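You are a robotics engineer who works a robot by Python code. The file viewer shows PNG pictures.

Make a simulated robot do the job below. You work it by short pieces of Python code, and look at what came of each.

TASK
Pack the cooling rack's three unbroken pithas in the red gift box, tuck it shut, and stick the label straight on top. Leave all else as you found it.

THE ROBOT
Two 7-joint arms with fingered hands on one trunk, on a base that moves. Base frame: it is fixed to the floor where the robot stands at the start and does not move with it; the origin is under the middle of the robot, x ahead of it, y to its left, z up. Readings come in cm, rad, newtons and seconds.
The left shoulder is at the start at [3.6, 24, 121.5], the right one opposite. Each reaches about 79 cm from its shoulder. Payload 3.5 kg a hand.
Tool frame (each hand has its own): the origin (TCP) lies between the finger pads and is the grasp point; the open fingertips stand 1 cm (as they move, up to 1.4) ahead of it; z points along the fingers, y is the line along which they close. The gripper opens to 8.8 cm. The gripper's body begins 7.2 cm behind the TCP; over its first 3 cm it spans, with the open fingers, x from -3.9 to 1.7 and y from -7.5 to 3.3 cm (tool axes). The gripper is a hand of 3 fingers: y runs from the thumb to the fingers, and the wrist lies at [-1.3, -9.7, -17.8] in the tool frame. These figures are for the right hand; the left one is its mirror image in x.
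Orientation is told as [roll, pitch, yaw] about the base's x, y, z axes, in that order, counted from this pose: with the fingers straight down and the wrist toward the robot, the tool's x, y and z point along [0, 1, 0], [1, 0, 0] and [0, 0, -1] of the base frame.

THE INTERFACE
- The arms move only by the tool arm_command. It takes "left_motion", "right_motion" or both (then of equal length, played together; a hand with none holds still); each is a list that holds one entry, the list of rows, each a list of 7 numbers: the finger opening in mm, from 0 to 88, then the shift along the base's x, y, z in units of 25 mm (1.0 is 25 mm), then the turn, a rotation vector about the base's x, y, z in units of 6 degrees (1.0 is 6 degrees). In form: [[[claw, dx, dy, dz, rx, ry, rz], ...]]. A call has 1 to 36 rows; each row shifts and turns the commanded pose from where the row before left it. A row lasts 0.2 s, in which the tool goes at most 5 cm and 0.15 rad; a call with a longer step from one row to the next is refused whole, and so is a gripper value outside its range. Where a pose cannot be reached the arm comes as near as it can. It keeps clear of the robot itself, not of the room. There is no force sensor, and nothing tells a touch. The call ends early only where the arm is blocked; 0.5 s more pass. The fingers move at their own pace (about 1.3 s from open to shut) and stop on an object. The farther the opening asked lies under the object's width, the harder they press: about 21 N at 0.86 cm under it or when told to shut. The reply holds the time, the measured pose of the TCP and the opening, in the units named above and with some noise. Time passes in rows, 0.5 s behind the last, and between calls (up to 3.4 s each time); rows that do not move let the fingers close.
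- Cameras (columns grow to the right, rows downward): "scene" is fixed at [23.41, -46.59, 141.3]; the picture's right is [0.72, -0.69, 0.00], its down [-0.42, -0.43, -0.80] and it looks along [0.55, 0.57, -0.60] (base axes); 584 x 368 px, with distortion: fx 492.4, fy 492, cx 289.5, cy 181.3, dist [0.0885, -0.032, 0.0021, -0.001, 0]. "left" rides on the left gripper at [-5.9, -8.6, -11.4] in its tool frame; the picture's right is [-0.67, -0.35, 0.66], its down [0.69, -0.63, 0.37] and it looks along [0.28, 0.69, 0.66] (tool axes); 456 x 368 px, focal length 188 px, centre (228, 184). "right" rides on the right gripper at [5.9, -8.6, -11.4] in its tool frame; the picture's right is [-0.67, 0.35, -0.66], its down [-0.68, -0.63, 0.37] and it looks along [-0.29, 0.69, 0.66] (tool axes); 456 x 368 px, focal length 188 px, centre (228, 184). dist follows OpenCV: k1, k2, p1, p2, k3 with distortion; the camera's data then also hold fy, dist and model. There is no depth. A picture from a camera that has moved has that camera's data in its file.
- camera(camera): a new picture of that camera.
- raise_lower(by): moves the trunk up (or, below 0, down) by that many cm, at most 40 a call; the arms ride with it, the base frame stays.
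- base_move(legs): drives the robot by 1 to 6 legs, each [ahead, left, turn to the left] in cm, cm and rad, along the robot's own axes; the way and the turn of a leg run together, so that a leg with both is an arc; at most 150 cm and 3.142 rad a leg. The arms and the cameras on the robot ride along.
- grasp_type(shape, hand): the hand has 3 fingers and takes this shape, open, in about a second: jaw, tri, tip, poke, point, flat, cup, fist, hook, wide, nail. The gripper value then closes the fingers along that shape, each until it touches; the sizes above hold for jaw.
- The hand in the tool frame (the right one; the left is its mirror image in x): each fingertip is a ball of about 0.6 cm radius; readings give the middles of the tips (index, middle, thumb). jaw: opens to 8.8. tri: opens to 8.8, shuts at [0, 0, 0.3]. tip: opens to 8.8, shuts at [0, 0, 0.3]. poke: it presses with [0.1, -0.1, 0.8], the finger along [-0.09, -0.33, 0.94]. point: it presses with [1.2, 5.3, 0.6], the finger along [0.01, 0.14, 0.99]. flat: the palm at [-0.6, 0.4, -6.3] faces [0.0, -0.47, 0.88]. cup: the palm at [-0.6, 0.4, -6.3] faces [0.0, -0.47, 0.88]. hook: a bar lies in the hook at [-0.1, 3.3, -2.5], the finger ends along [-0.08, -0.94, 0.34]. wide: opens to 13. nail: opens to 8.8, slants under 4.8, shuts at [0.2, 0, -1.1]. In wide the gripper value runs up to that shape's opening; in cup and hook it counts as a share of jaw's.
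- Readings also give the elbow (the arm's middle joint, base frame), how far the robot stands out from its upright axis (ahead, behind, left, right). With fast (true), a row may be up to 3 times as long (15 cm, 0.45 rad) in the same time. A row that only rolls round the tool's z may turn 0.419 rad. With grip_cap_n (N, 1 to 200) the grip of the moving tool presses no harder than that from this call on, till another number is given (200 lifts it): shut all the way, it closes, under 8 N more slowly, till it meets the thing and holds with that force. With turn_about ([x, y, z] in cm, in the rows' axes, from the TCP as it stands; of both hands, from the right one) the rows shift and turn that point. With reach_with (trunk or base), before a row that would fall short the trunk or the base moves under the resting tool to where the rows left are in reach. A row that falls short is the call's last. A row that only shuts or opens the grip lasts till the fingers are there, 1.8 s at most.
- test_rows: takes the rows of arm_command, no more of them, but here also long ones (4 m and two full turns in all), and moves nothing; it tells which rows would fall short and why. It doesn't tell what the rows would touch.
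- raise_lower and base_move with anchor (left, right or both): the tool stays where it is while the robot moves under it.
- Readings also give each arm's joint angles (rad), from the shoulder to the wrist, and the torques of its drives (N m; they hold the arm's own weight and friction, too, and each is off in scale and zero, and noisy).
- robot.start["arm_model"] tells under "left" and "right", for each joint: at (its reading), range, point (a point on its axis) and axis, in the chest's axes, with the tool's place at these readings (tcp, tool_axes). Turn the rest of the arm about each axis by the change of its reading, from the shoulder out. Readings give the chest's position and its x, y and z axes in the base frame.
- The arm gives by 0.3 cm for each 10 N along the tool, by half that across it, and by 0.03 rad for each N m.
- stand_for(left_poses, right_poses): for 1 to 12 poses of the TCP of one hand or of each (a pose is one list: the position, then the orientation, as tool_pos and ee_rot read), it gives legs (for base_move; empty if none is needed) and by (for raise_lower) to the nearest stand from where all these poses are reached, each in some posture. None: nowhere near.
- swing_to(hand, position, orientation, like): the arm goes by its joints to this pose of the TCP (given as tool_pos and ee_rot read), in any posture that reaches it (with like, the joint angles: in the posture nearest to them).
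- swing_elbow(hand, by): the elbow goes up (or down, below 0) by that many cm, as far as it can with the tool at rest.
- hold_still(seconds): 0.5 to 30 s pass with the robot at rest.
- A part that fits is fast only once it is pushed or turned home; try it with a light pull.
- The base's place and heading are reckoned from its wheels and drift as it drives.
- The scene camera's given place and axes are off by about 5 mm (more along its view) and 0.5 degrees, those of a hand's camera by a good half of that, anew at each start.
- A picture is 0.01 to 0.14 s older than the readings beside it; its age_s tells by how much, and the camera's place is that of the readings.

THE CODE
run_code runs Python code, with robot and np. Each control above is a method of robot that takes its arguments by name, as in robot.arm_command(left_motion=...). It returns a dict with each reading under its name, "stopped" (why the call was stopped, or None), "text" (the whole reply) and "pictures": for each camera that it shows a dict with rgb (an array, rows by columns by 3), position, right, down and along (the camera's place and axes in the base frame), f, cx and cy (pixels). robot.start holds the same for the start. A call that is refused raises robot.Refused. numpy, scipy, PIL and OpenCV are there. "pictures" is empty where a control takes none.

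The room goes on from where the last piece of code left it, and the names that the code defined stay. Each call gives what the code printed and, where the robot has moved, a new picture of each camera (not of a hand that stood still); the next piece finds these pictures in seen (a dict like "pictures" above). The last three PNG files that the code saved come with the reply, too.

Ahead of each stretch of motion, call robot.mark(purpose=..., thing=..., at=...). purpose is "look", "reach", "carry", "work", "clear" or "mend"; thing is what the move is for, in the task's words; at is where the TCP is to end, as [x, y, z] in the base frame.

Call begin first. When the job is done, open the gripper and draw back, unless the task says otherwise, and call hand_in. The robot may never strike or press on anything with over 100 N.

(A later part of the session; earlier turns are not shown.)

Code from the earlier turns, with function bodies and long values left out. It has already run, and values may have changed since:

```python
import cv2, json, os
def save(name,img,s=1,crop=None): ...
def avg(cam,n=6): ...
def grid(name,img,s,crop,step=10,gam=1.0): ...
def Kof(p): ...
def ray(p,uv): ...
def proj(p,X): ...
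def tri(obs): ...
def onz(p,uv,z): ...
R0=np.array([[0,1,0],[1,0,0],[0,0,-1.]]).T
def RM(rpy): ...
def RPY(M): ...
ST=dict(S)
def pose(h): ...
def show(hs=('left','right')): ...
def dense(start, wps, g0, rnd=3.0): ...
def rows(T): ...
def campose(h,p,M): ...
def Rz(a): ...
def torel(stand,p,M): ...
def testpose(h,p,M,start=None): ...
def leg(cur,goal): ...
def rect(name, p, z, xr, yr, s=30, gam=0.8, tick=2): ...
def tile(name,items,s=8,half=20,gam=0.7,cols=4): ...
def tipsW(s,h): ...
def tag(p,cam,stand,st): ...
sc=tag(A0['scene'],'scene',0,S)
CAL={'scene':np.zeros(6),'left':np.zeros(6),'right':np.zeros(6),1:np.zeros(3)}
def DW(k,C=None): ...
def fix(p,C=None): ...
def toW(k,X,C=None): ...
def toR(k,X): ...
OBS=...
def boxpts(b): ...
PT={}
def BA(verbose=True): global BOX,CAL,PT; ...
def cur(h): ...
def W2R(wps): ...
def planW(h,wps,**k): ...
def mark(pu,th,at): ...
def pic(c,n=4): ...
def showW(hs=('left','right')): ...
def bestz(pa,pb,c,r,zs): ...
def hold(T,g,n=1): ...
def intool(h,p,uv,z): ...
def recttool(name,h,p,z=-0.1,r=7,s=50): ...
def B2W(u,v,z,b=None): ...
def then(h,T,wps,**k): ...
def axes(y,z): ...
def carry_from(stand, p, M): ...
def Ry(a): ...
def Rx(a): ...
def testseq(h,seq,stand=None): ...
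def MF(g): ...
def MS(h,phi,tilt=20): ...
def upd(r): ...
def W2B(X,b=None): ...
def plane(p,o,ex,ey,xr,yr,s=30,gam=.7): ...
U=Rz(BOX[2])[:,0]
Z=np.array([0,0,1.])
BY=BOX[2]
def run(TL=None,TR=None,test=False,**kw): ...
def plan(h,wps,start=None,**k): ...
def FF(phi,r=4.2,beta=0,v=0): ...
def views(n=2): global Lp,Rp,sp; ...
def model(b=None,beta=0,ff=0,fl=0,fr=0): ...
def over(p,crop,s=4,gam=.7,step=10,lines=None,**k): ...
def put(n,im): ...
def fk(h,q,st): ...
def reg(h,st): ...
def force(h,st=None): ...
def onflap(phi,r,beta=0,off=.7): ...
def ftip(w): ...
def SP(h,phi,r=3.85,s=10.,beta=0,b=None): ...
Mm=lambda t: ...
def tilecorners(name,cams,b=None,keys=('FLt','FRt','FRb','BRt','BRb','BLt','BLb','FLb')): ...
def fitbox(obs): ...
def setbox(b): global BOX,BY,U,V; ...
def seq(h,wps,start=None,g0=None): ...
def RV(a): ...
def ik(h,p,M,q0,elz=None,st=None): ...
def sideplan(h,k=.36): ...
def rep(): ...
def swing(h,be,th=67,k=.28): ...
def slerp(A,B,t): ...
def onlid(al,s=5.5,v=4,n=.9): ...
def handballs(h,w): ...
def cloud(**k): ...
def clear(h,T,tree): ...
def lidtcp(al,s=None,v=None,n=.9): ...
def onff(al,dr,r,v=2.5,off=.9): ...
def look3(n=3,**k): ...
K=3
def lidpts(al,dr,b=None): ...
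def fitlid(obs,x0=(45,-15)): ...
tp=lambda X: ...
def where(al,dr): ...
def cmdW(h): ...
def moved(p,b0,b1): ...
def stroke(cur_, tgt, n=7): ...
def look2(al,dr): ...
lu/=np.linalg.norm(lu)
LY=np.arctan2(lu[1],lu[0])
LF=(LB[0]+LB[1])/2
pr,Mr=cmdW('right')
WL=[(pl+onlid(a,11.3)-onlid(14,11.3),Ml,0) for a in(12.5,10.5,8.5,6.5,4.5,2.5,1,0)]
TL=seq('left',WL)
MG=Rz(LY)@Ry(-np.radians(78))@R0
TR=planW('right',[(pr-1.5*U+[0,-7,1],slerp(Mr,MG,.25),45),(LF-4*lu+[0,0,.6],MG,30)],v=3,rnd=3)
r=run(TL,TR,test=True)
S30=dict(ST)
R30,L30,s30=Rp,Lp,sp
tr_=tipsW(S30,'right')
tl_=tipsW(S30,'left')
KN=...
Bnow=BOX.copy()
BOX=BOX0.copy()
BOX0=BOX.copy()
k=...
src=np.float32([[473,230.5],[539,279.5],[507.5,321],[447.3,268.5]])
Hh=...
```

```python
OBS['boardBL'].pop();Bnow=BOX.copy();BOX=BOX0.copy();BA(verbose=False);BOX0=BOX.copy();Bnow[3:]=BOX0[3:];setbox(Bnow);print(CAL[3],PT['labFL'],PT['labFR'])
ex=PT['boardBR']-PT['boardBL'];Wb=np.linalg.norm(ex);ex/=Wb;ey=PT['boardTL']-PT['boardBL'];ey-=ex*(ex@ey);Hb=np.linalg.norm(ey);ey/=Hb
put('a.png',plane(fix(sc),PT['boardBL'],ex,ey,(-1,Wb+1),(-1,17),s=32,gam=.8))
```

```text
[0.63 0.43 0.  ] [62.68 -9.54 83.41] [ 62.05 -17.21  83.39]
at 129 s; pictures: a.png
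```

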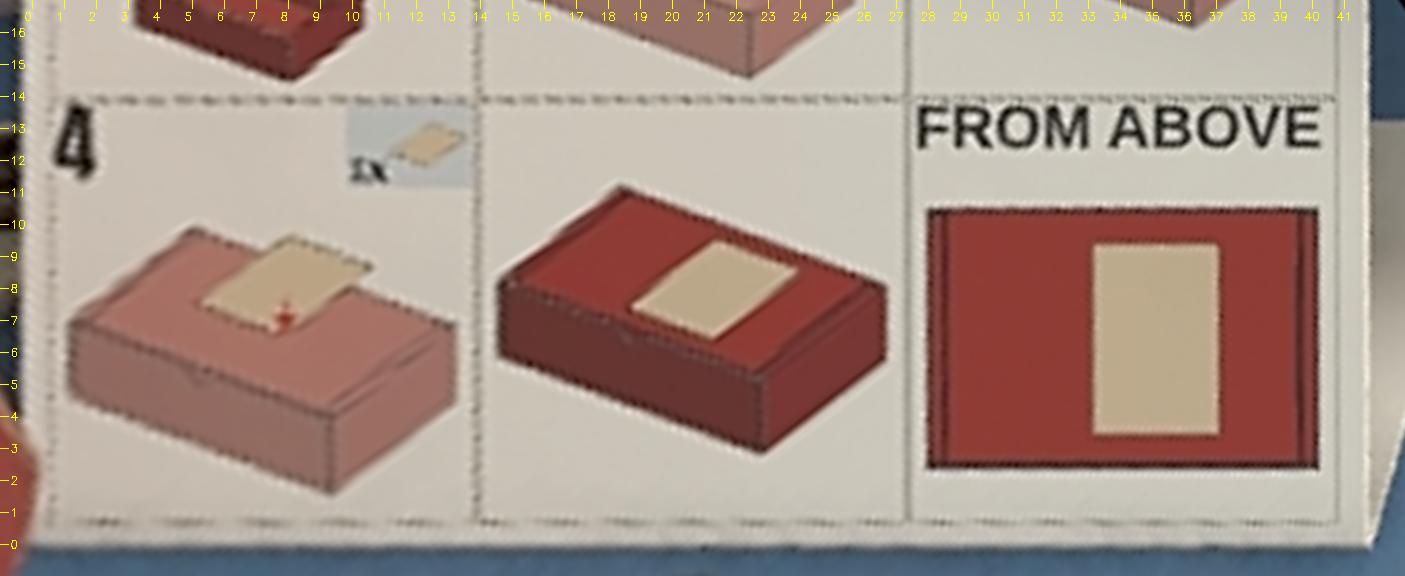

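```python
LB=np.array([PT[k] for k in('labFL','labFR','labBR','labBL')]);LF=(LB[0]+LB[1])/2
pl,Ml=cmdW('left');ML2=RM([0,0,-1.05])
TL=seq('left',[(pl-.15*Z,Ml,0),(pl-.3*Z,Ml,0),(pl-.3*Z,Ml,0),(pl+.2*Z,Ml,0),(pl+1.2*Z,Ml,0)])
TL=then('left',TL,[(B2W(2.5,6,88),ML2,0)],v=2,w=.1)
G=LF+.8*lu+[0,0,.02]
TR=planW('right',[(G,MG,30)],n=6);TR=TR+[TR[-1]]*(len(TL)-len(TR));TR=hold(TR,0)
r=run(TL,TR,test=True)
if 'every row' in r['text']:
    mark('reach','label',G);run(TL,TR,grip_cap_n=10);rep();print(cur('right')[0],G,ST['right_width']);views(4)
    grid('a.png',sp['rgb'],5,(165,130,420,330),gam=.7);grid('b.png',Rp['rgb'],4,(100,100,340,330),20,gam=.7);put('c.png',over(Lp,(156,30,456,368),s=3,**k) if isinstance(k,dict) else over(Lp,(156,30,456,368),s=3,beta=90,ff=90,fl=90,fr=90))
```

```text
every row is in reach
left fingertips at the last pose, as now bent (base frame): [[71.3, 17.5, 87.8], [72.7, 17.8, 87.8], [72.1, 17.5, 88.0]]
right fingertips at the last pose, as now bent (base frame): [[63.1, -13.5, 85.5], [63.0, -14.9, 85.5], [62.0, -14.0, 81.3]]
left at [ 2.13  5.91 88.08] cmd [ 2.5  6.  88. ] tips [[-0.62, -0.02, 0.3], [0.96, 0.18, 0.32], [0.2, 0.17, 0.12]] F [-0.91  0.65  0.8 ] q [1.791, 0.593, -2.288, 1.487, -0.407, 0.038, 2.389] elb [55.76, 41.23, 127.92]
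right at [ -8.71 -24.82  83.58] cmd [ -8.61 -24.91  83.42] tips [[0.45, 0.39, 0.41], [-0.9, 0.48, 0.29], [0.03, -0.57, 0.19]] F [ 0.91  2.11 -4.6 ] q [0.223, 0.674, -0.988, 1.354, -1.407, -1.52, 2.986] elb [24.67, -25.61, 96.73]
[ 63.06 -13.36  83.58] [ 63.16 -13.45  83.42] 0.01
at 135 s; pictures: scene, right, left, a.png, b.png, c.png
```

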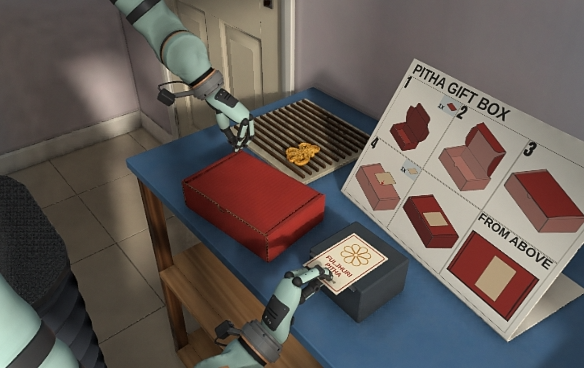

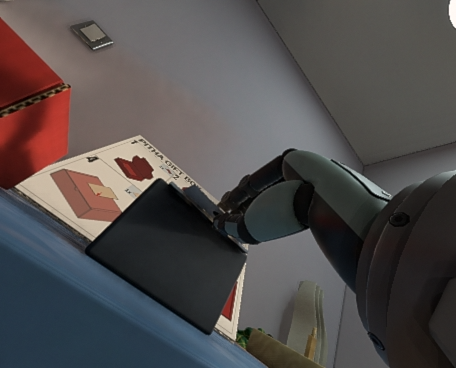

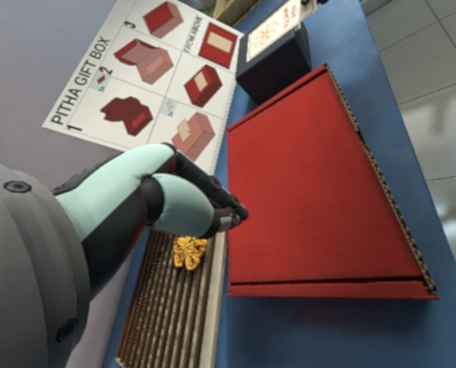

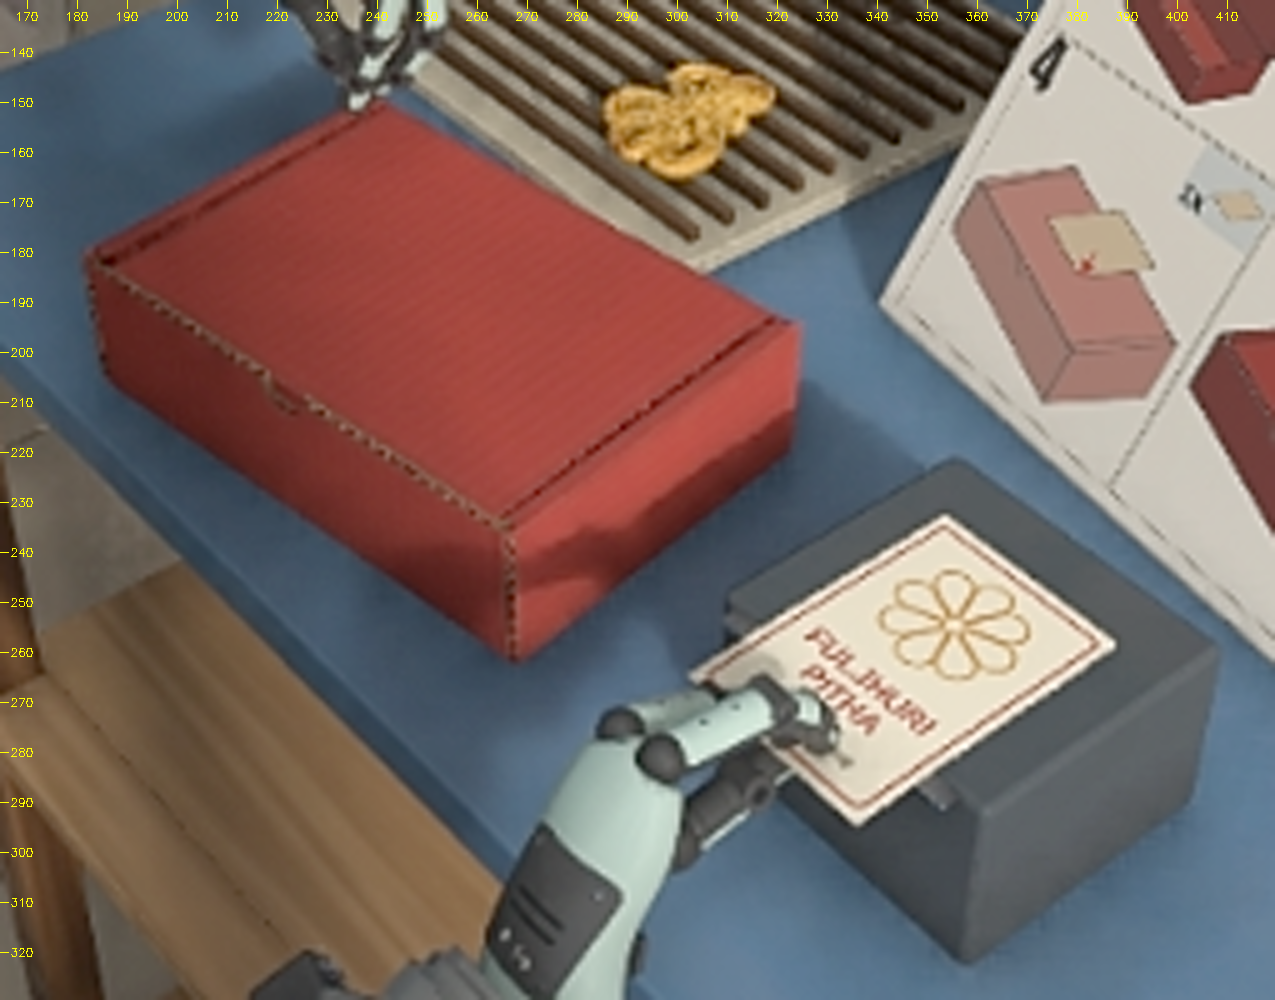

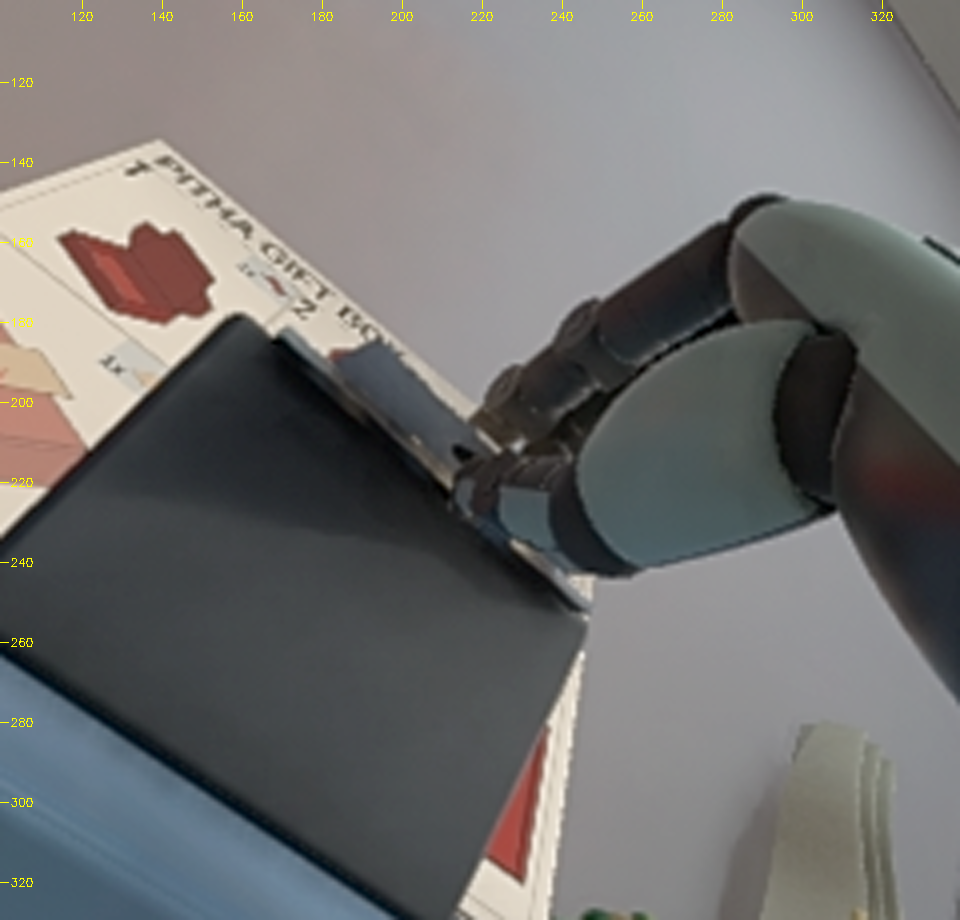

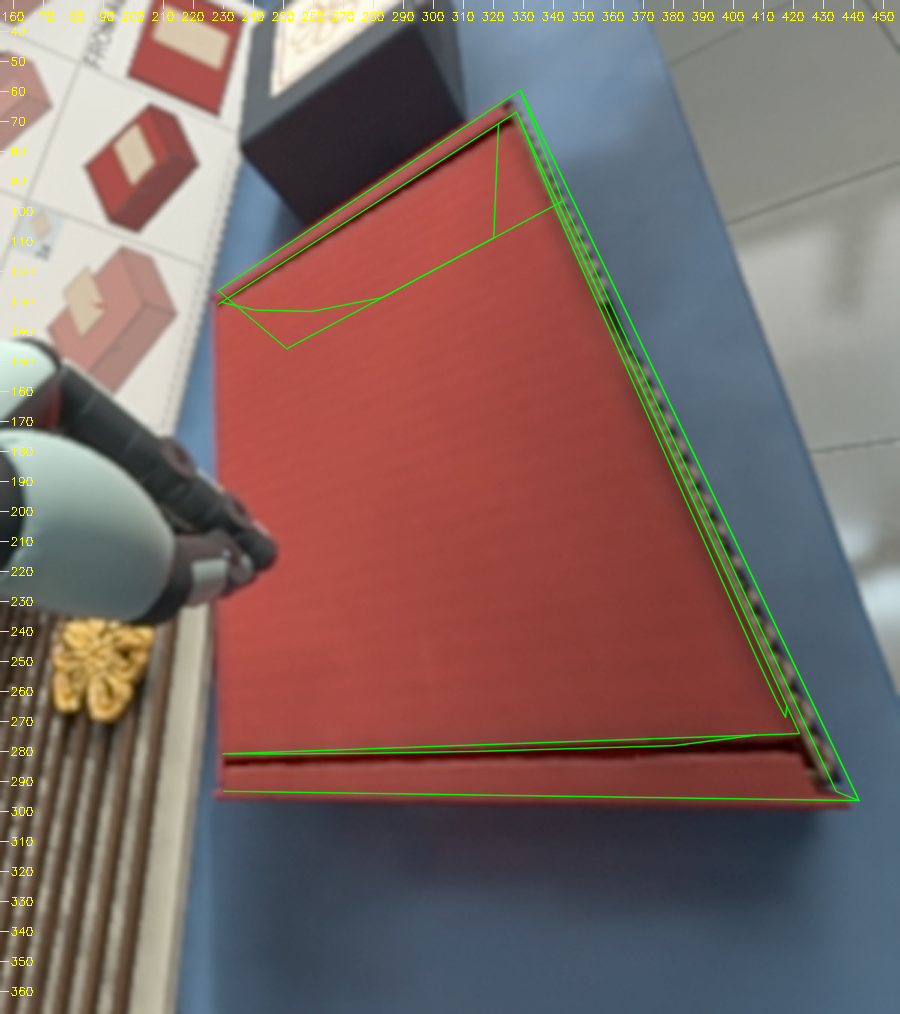

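```python
setbox(fitbox([(sp,'FRb',(267.5,262)),(sp,'FLb',(185.7,205.5)),(sp,'BRt',(325,194.5)),(sp,'BRb',(323.3,220)),(sp,'FLt',(181.5,180)),(Lp,'FRt',(326.5,62.5)),(Lp,'BRt',(226.5,128.5)),(Lp,'BLt',(227,295.5)),(Lp,'FLt',(440,299.5))]))
pr,Mr=cmdW('right')
TR=seq('right',[(pr+d*Z-f*lu,Mr,0) for d,f in[(.3,0),(.8,.1),(1.6,.3),(2.7,.5),(4,.6),(5,.6)]])
r=run(None,TR,test=True)
if 'every row' in r['text']:
    mark('carry','label',B2W(-4.9,-2,86));run(None,TR);rep();views(4)
    grid('a.png',sp['rgb'],5,(165,130,420,330),gam=.7);grid('b.png',Rp['rgb'],4,(100,100,340,330),20,gam=.7);grid('c.png',Lp['rgb'],4,(156,0,400,200),20,gam=.7)
```

```text
box [70.759, 12.0452, 0.0544] res [-0.14 -1.26 -0.08 -1.39 -1.74 -1.02 -1.45 -1.33  0.09 -0.84  0.04 -0.82  0.31 -0.46  1.94  0.18 -0.43 -0.48]
every row is in reach
right fingertips at the last pose, as now bent (base frame): [[62.2, -13.5, 88.8], [62.0, -14.9, 88.9], [61.8, -13.9, 87.9]]
left at [ 1.96  5.7  88.1 ] cmd [ 2.33  5.8  88.  ] tips [[-0.62, -0.02, 0.3], [0.95, 0.32, 0.46], [0.2, 0.18, 0.05]] F [-0.62 -0.01  0.01] q [1.792, 0.593, -2.288, 1.489, -0.405, 0.038, 2.389] elb [55.76, 41.23, 127.92]
right at [ -9.83 -24.93  88.48] cmd [ -9.57 -24.95  88.42] tips [[0.5, 0.29, 0.3], [-0.97, 0.42, 0.3], [0.03, -0.57, 0.19]] F [ 1.    0.86 -0.51] q [0.194, 0.801, -0.97, 1.625, -1.333, -1.463, 2.813] elb [23.5, -28.29, 98.79]
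at 139 s; pictures: scene, right, a.png, b.png, c.png
```

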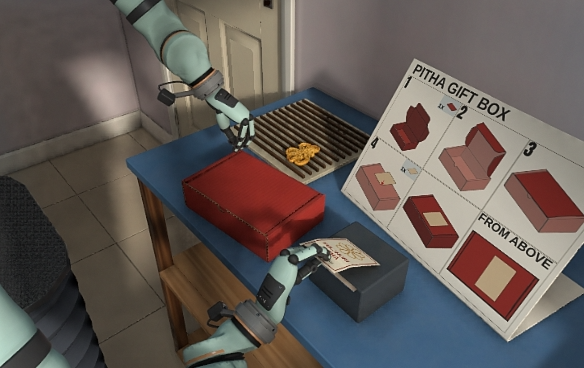

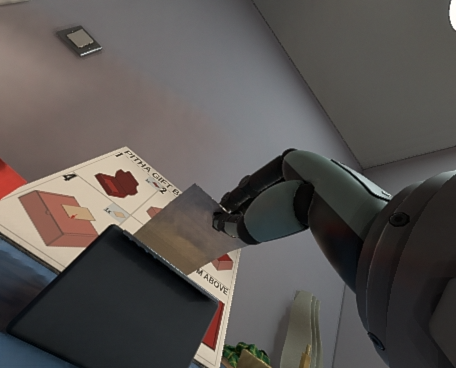

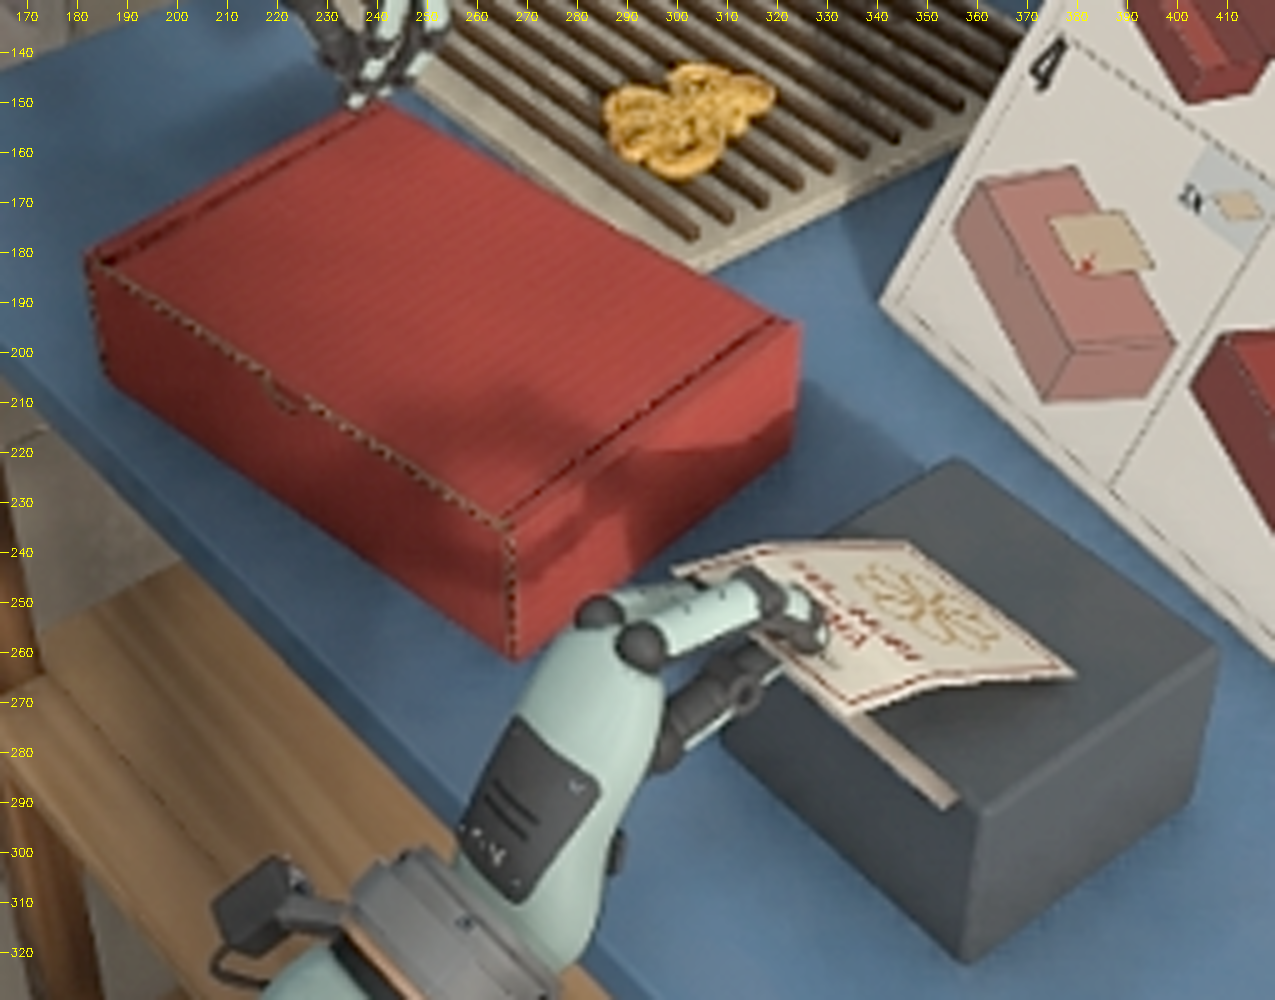

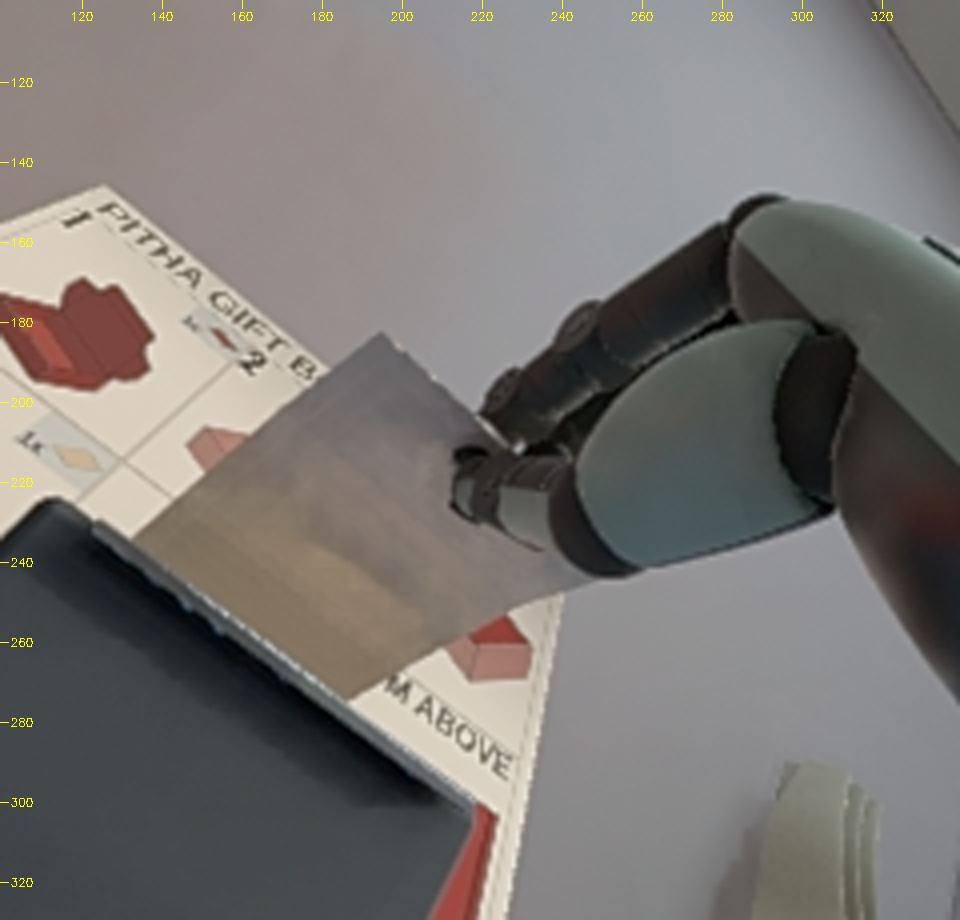

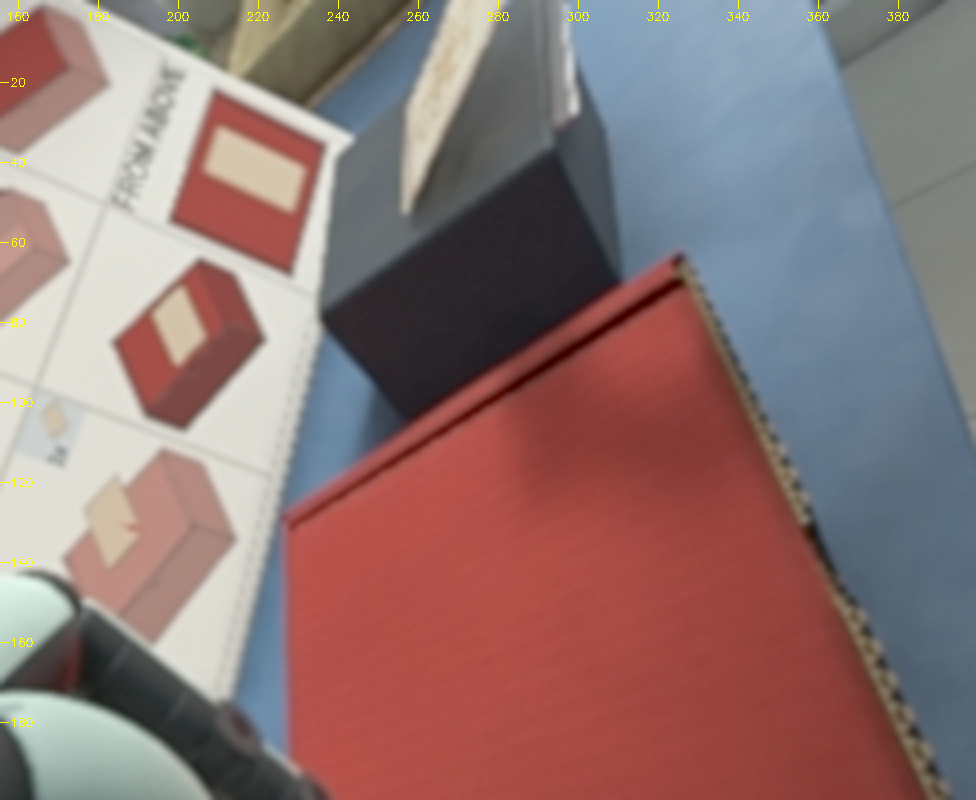

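```python
print(tri([(fix(sp),(346,238)),(fix(Lp),(257.5,53.5))]),tri([(fix(sp),(298.7,243.3)),(fix(Rp),(195,182.5))]))
pr,Mr=cmdW('right');MH=Rz(BY)@Ry(-np.radians(82))@R0
TR=planW('right',[(pr+3.5*Z,Mr,0),(B2W(-4.9,-9,92),slerp(Mr,MH,.7),0),(B2W(-4.6,-2.3,91.3),MH,0)],v=2.4,rnd=2.5)
r=run(None,TR,test=True)
if 'every row' in r['text']:
    run(None,TR);rep();views(4)
    grid('a.png',sp['rgb'],6,(165,110,345,275),gam=.8);grid('b.png',Rp['rgb'],4,(60,120,300,340),10,gam=.7);grid('c.png',Lp['rgb'],4,(186,0,456,230),10,gam=.8)
```

```text
(array([ 72.12, -10.5 ,  83.42]), [[-0.1, 0.2], [-0.2, 0.0]]) (array([61.8 , -9.55, 88.6 ]), [[0.1, 0.1], [-0.1, -0.2]])
every row is in reach
right fingertips at the last pose, as now bent (base frame): [[65.8, 9.5, 91.6], [65.9, 8.1, 91.7], [65.6, 9.0, 90.8]]
left at [ 1.95  5.76 88.11] cmd [ 2.33  5.8  88.  ] tips [[-0.49, -0.16, 0.27], [0.9, 0.3, 0.42], [0.2, 0.18, 0.05]] F [-0.84 -0.12  0.28] q [1.791, 0.592, -2.29, 1.489, -0.405, 0.037, 2.389] elb [55.62, 40.96, 127.87]
right at [-4.75 -2.33 91.42] cmd [-4.6 -2.3 91.3] tips [[0.5, 0.31, 0.37], [-0.97, 0.42, 0.3], [0.03, -0.57, 0.19]] F [ 0.55  0.7  -0.46] q [0.431, 0.332, -1.138, 1.447, -1.382, -1.44, 2.541] elb [31.62, -15.73, 94.62]
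at 143 s; pictures: scene, right, a.png, b.png, c.png
```

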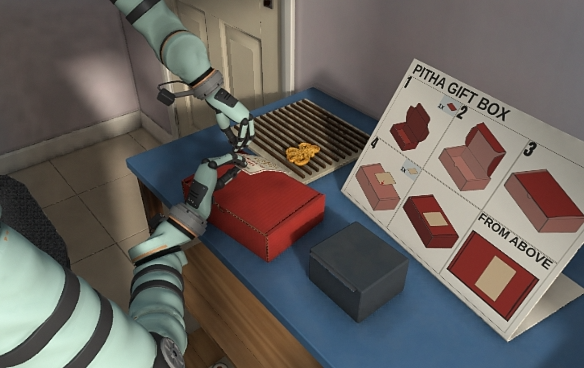

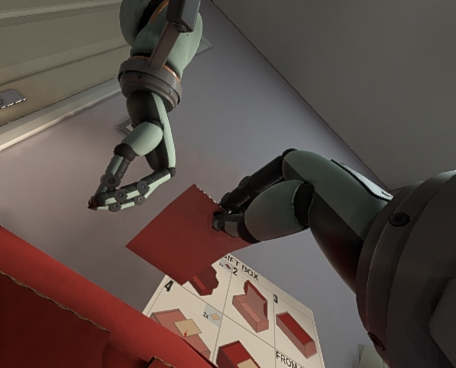

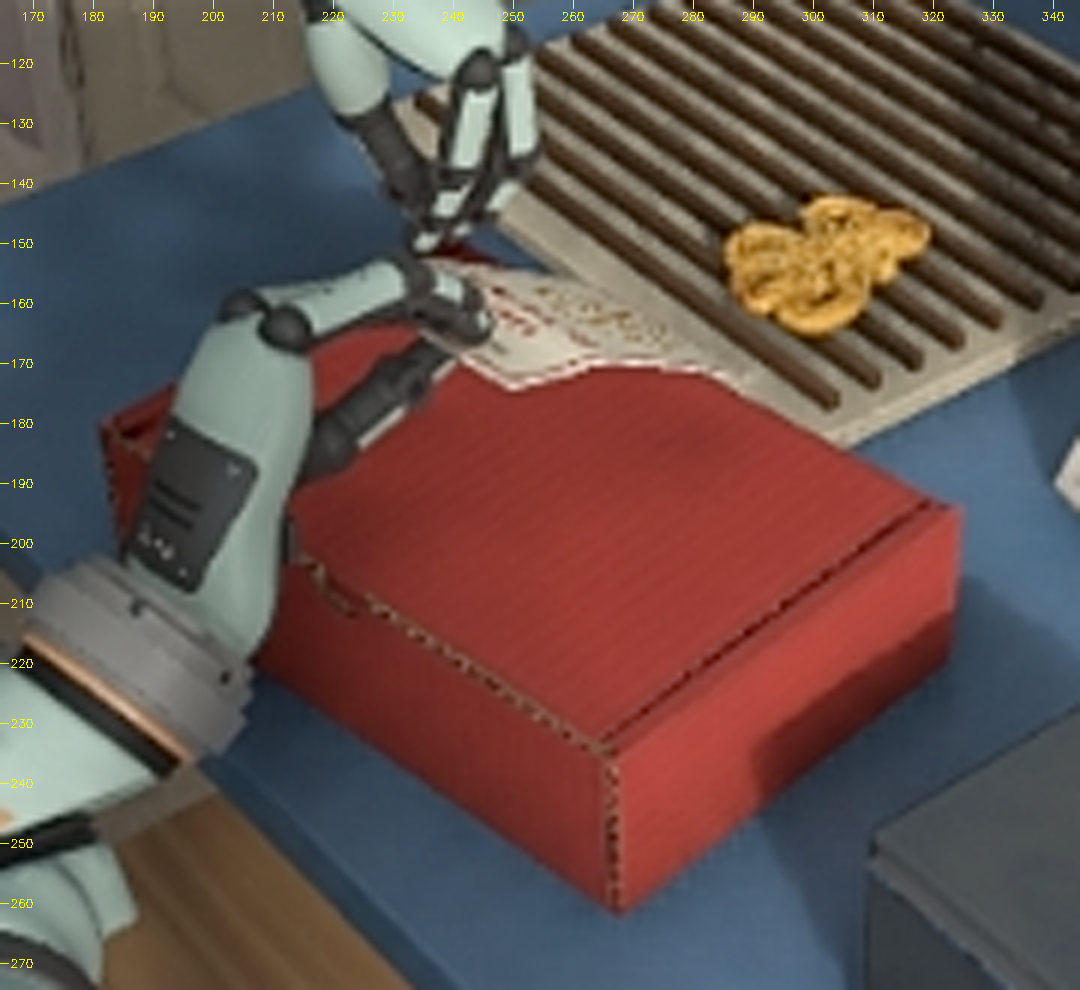

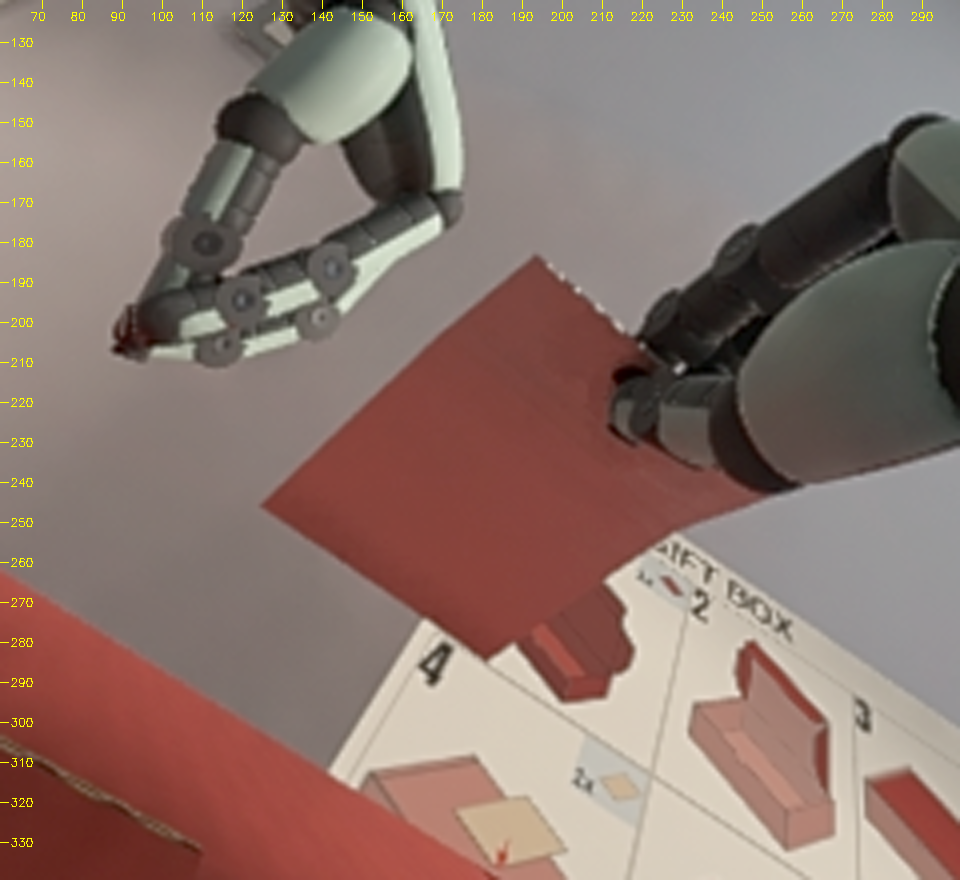

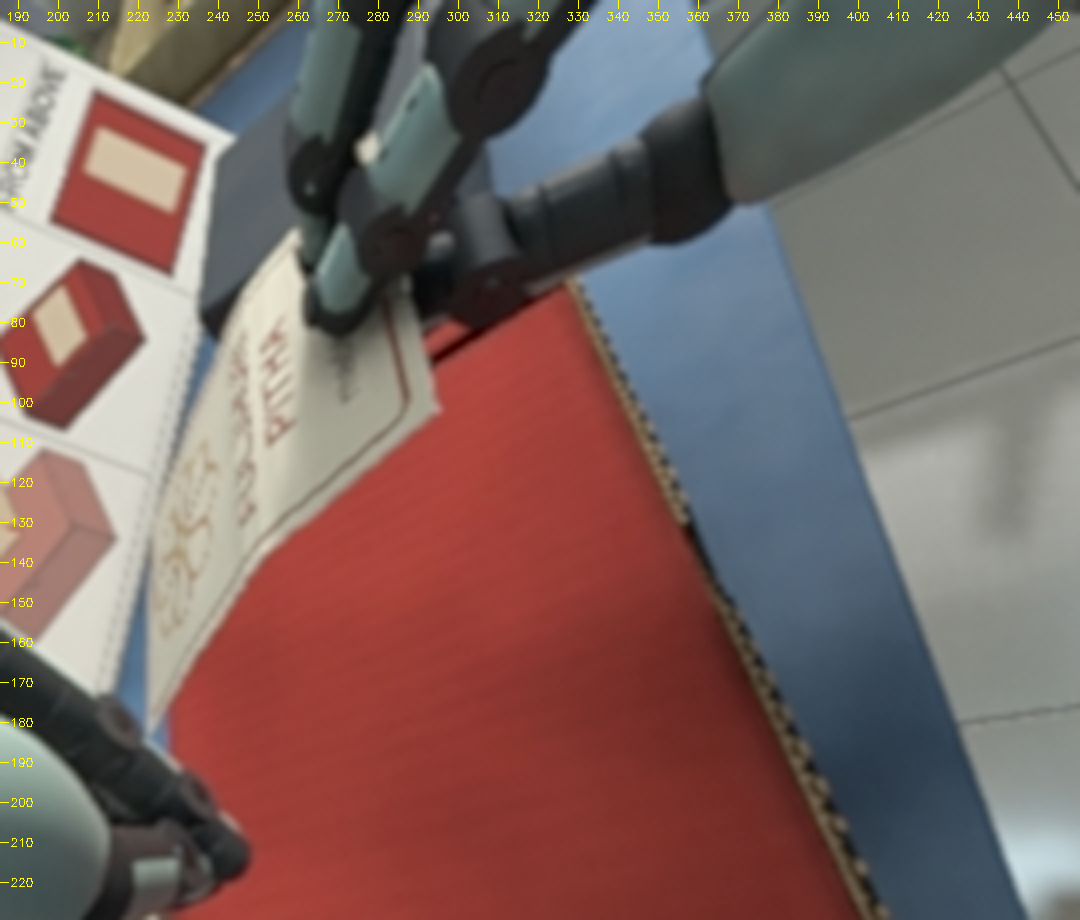

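```python
fS,fLp,fRp=fix(sp),fix(Lp),fix(Rp)
for n,o in {'farL':[(fLp,(222.5,182.5)),(fRp,(124.5,246))],'farR':[(fS,(292,173.5)),(fRp,(181,284.3))],'nearL':[(fLp,(295.5,102.5)),(fRp,(193.5,183))],'nearR':[(fS,(249.5,174.7)),(fLp,(279,33))],'jointL':[(fLp,(250,139)),(fRp,(163,208.5))],'jointR':[(fS,(264,170.5)),(fRp,(227,253))]}.items():
    X,e=tri(o);print(n,W2B(X),e)
print('TCP',W2B(cur('right')[0]),W2B(toW(K,tipsW(ST,'right'))))
a=rect(None,fS,82.7,(60,81),(-2,26),s=30,tick=1);b_=rect(None,fLp,82.7,(60,81),(-2,26),s=30,tick=1)
P=boxpts(BOX)
for im in(a,b_): cv2.polylines(im,[np.int32([[(26-P[k][1])*30,(81-P[k][0])*30] for k in('FLt','FRt','BRt','BLt')])],True,(0,255,0),1)
put('a.png',a);put('b.png',b_)
```

```text
farL [ 4.89  1.23 86.58] [[0.1, 0.3], [0.4, 0.0]]
farR [ 4.57 -6.31 86.55] [[-0.3, -1.0], [0.2, 1.9]]
nearL [-5.21  1.72 91.4 ] [[0.1, -1.6], [-1.1, 0.1]]
nearR [-5.48 -5.87 91.38] [[0.5, -0.4], [1.4, -0.1]]
jointL [-1.14  1.44 90.06] [[0.4, 2.7], [2.4, -0.0]]
jointR [-2.   -5.7  90.28] [[-0.1, -0.2], [0.1, 0.5]]
TCP [-4.75 -2.33 91.42] [[-4.34 -1.82 91.68]
 [-4.39 -3.29 91.79]
 [-4.64 -2.29 90.83]]
at 143 s; pictures: a.png, b.png
```

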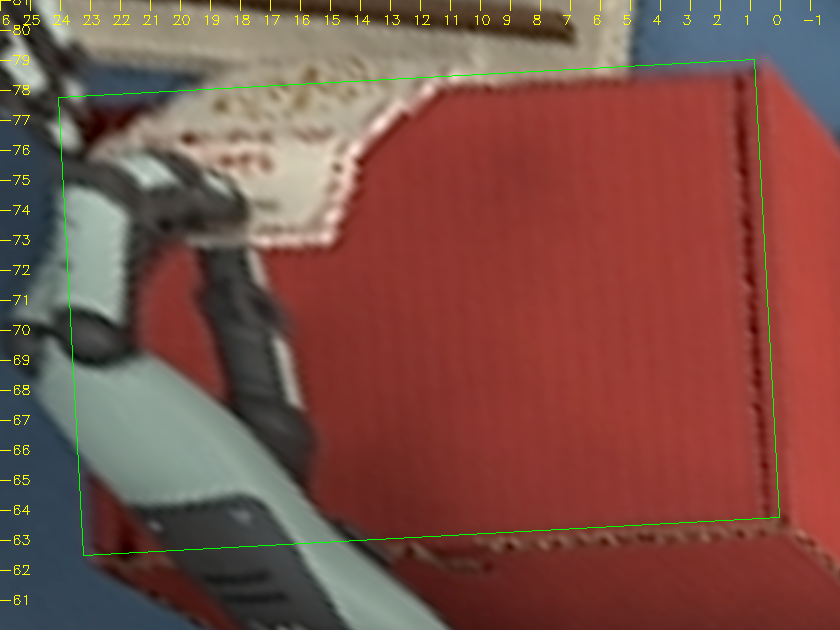

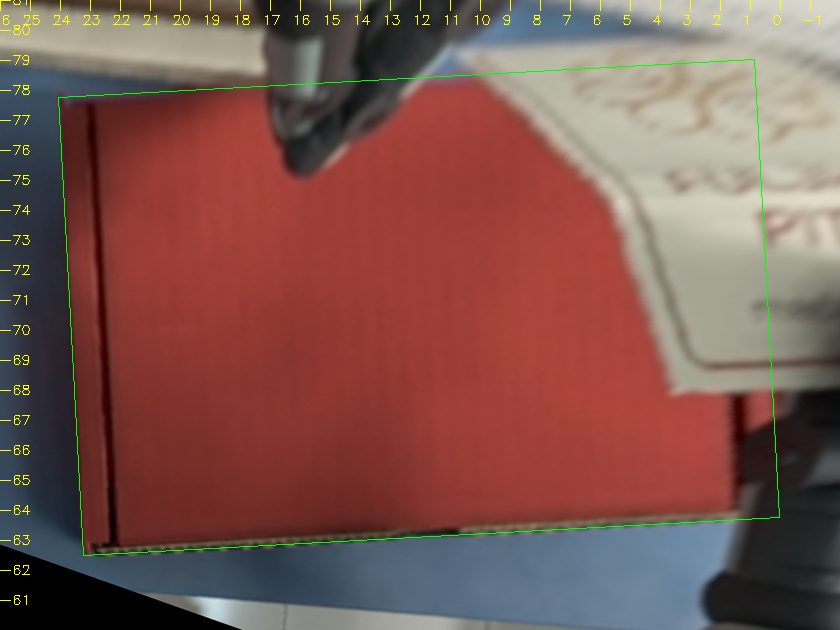

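```python
pr,Mr=cmdW('right');off=pr-cur('right')[0];M1=Rz(np.radians(2.4))@Mr;M2=RV(-4)@M1
print(RPY(M1),RPY(M2),off)
TR=planW('right',[(B2W(-3.8,-2.2,89.3)+off,M1,0),(B2W(-3.8,-2.2,88.2)+off,M1,0)],v=1.3,rnd=.6)
TR+=seq('right',[(B2W(u,-2.2,z)+off,slerp(M1,M2,t),0) for u,z,t in[(-3.8,87.7,0),(-3.88,87.3,.2),(-4.05,86.8,.5),(-4.2,86.35,.8),(-4.27,86.0,1)]])[1:]
r=run(None,TR,test=True)
if 'every row' in r['text']:
    mark('carry','label',B2W(-4.27,-2.2,86));run(None,TR);rep();views(4)
    TG=[np.array([B2W(u,-2+v,82.7) for u,v in[(5.66,3.85),(5.66,-3.85),(-5.66,-3.85),(-5.66,3.85),(5.66,3.85)]])]
    put('a.png',over(sp,(165,110,345,275),s=6,gam=.8,lines=TG));put('c.png',over(Lp,(186,20,456,250),s=4,gam=.8,lines=TG));grid('b.png',Rp['rgb'],4,(60,120,300,340),10,gam=.7)
```

```text
[ 0.   -1.43  0.1 ] [ 0.01 -1.36  0.08] [ 0.15  0.03 -0.12]
every row is in reach
right fingertips at the last pose, as now bent (base frame): [[66.4, 9.7, 86.1], [66.4, 8.3, 86.2], [66.1, 9.1, 85.4]]
left at [ 1.95  5.76 88.1 ] cmd [ 2.33  5.8  88.  ] tips [[-0.49, -0.14, 0.23], [0.9, 0.3, 0.42], [0.25, 0.02, 0.06]] F [-0.78  0.26  0.38] q [1.791, 0.592, -2.29, 1.489, -0.405, 0.037, 2.389] elb [55.62, 40.96, 127.87]
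right at [-4.2  -2.23 85.89] cmd [-4.12 -2.17 85.88] tips [[0.5, 0.31, 0.37], [-0.97, 0.42, 0.3], [0.03, -0.57, 0.19]] F [-0.4   0.64 -0.65] q [0.429, 0.283, -1.161, 1.253, -1.417, -1.429, 2.686] elb [31.58, -14.36, 93.97]
at 147 s; pictures: scene, right, a.png, c.png, b.png
```

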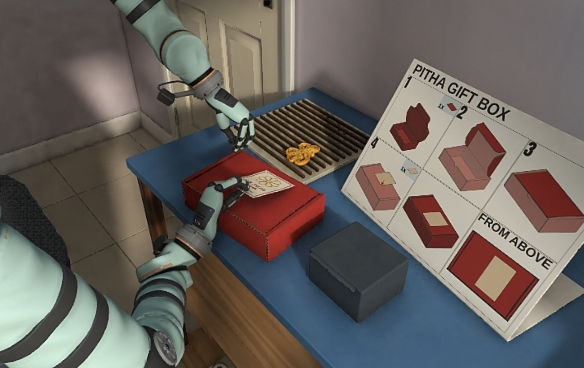

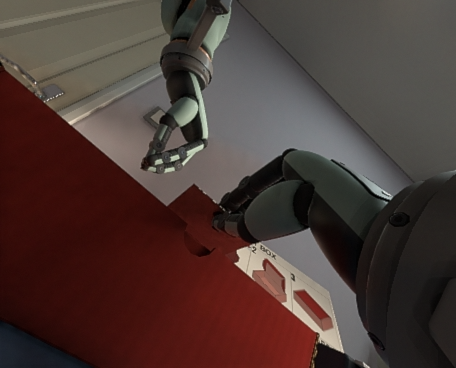

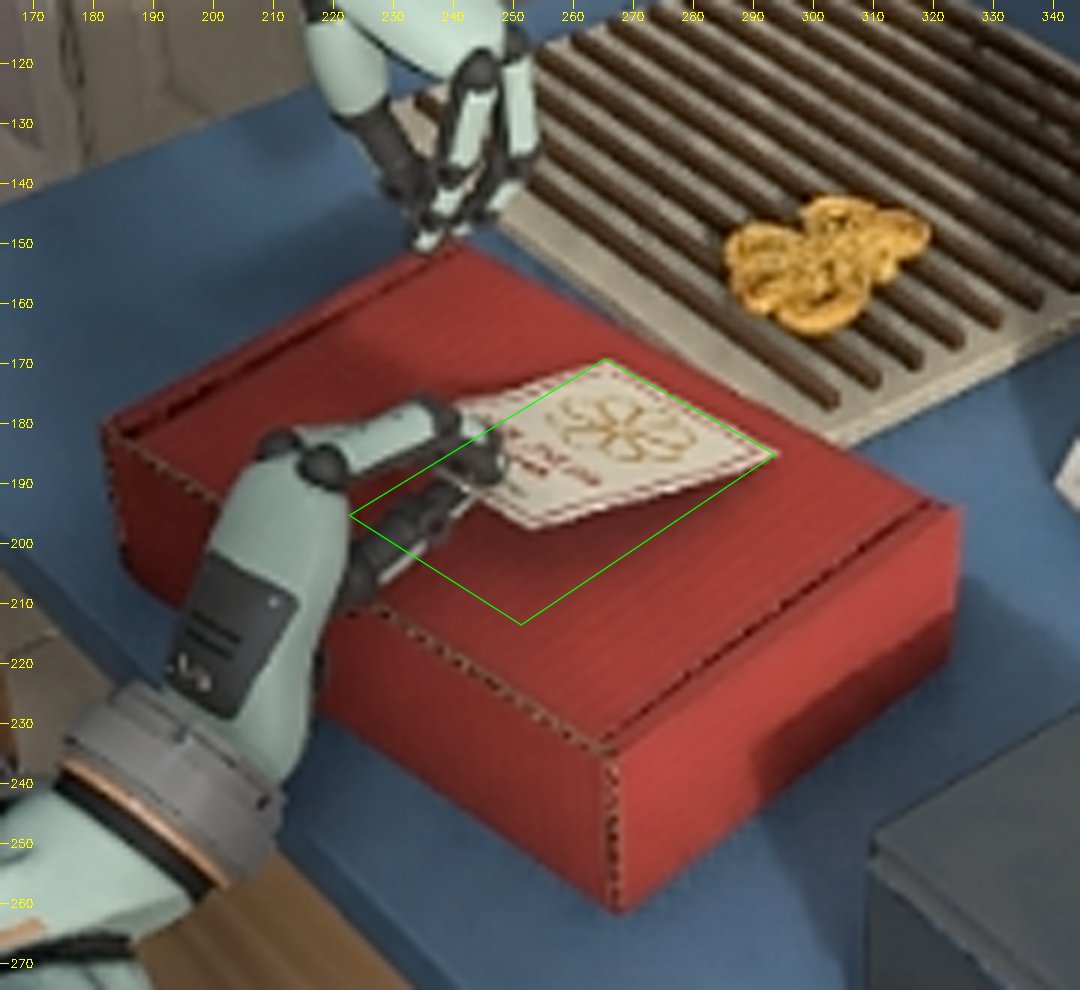

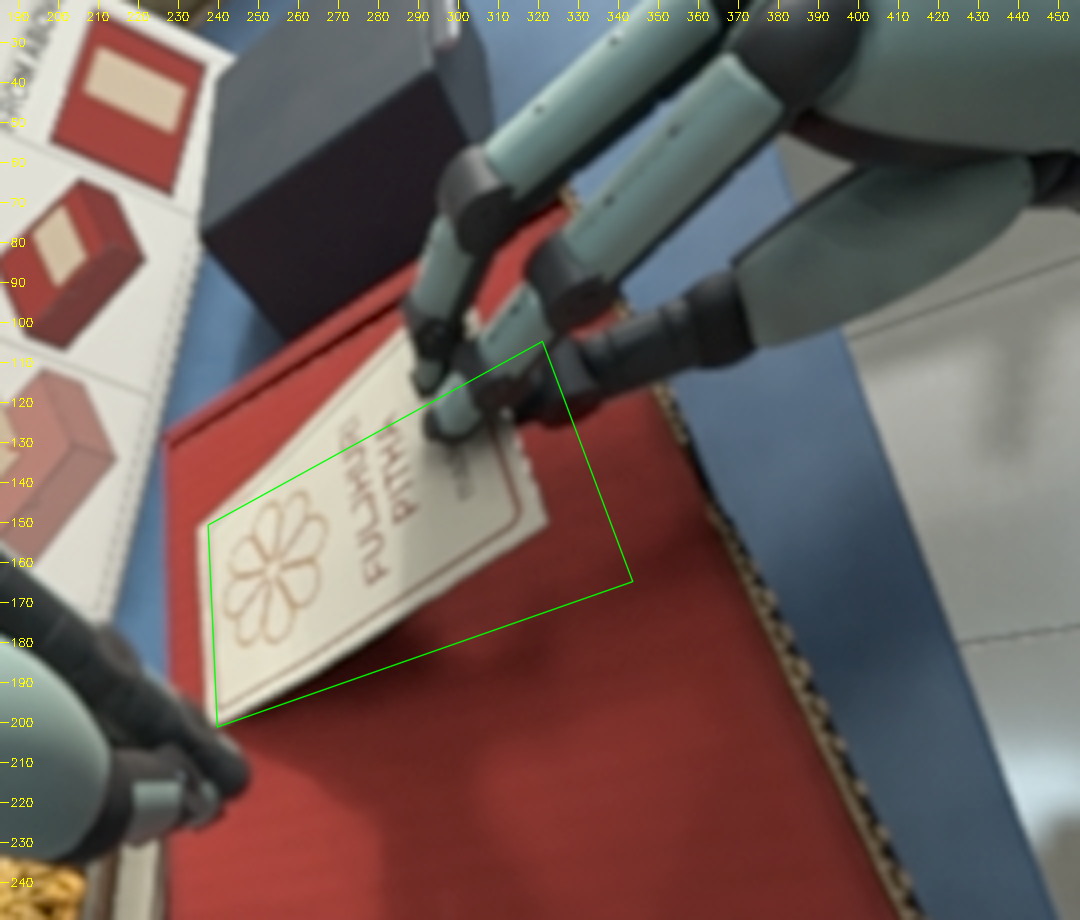

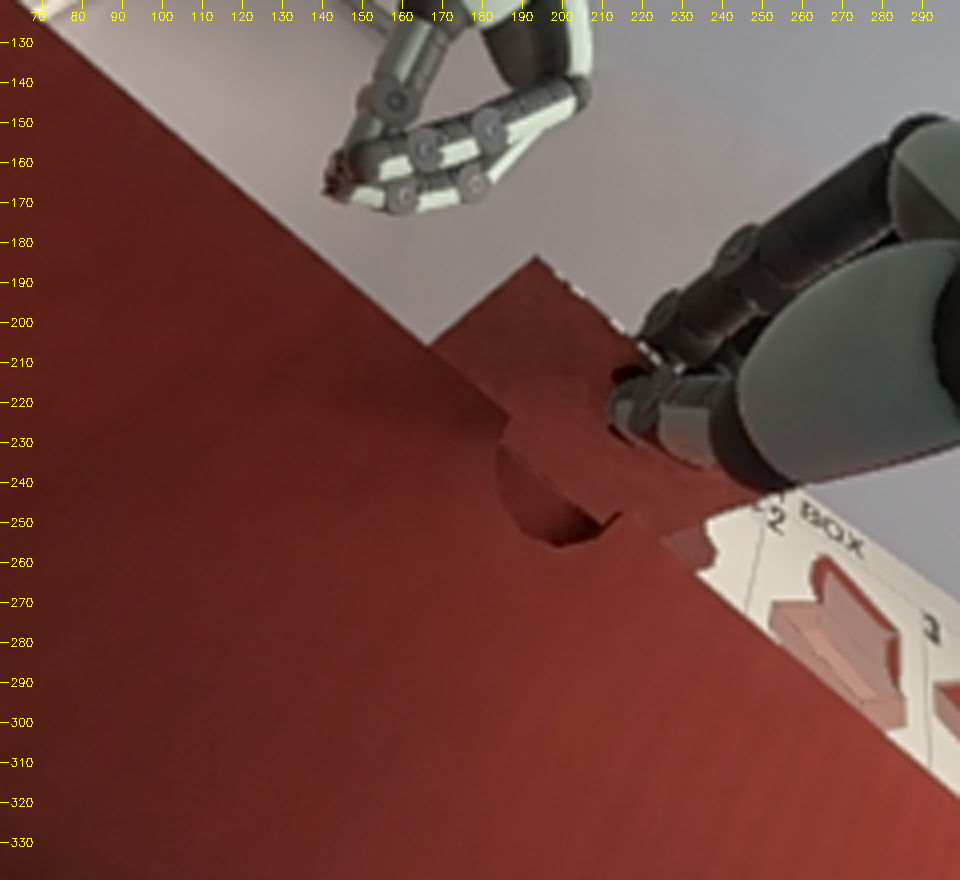

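```python
import inspect
rep()
views(3)
put('a.png',over(sp,(165,110,345,275),s=6,lines=TG))
put('b.png',over(Lp,(0,0,456,368),s=2,lines=TG))
put('c.png',over(Rp,(0,0,456,368),s=2,lines=TG))
print(ML2)
```

```text
left at [ 1.95  5.76 88.1 ] cmd [ 2.33  5.8  88.  ] tips [[-0.49, -0.14, 0.23], [0.9, 0.3, 0.42], [0.25, 0.02, 0.06]] F [-0.78  0.26  0.38] q [1.791, 0.592, -2.29, 1.489, -0.405, 0.037, 2.389] elb [55.62, 40.96, 127.87]
right at [-4.2  -2.23 85.89] cmd [-4.12 -2.17 85.88] tips [[0.5, 0.31, 0.37], [-0.97, 0.42, 0.3], [0.03, -0.57, 0.19]] F [-0.4   0.64 -0.65] q [0.429, 0.283, -1.161, 1.253, -1.417, -1.429, 2.686] elb [31.58, -14.36, 93.97]
[[ 0.87  0.5   0.  ]
 [ 0.5  -0.87  0.  ]
 [ 0.    0.   -1.  ]]
at 147 s; pictures: a.png, b.png, c.png
```

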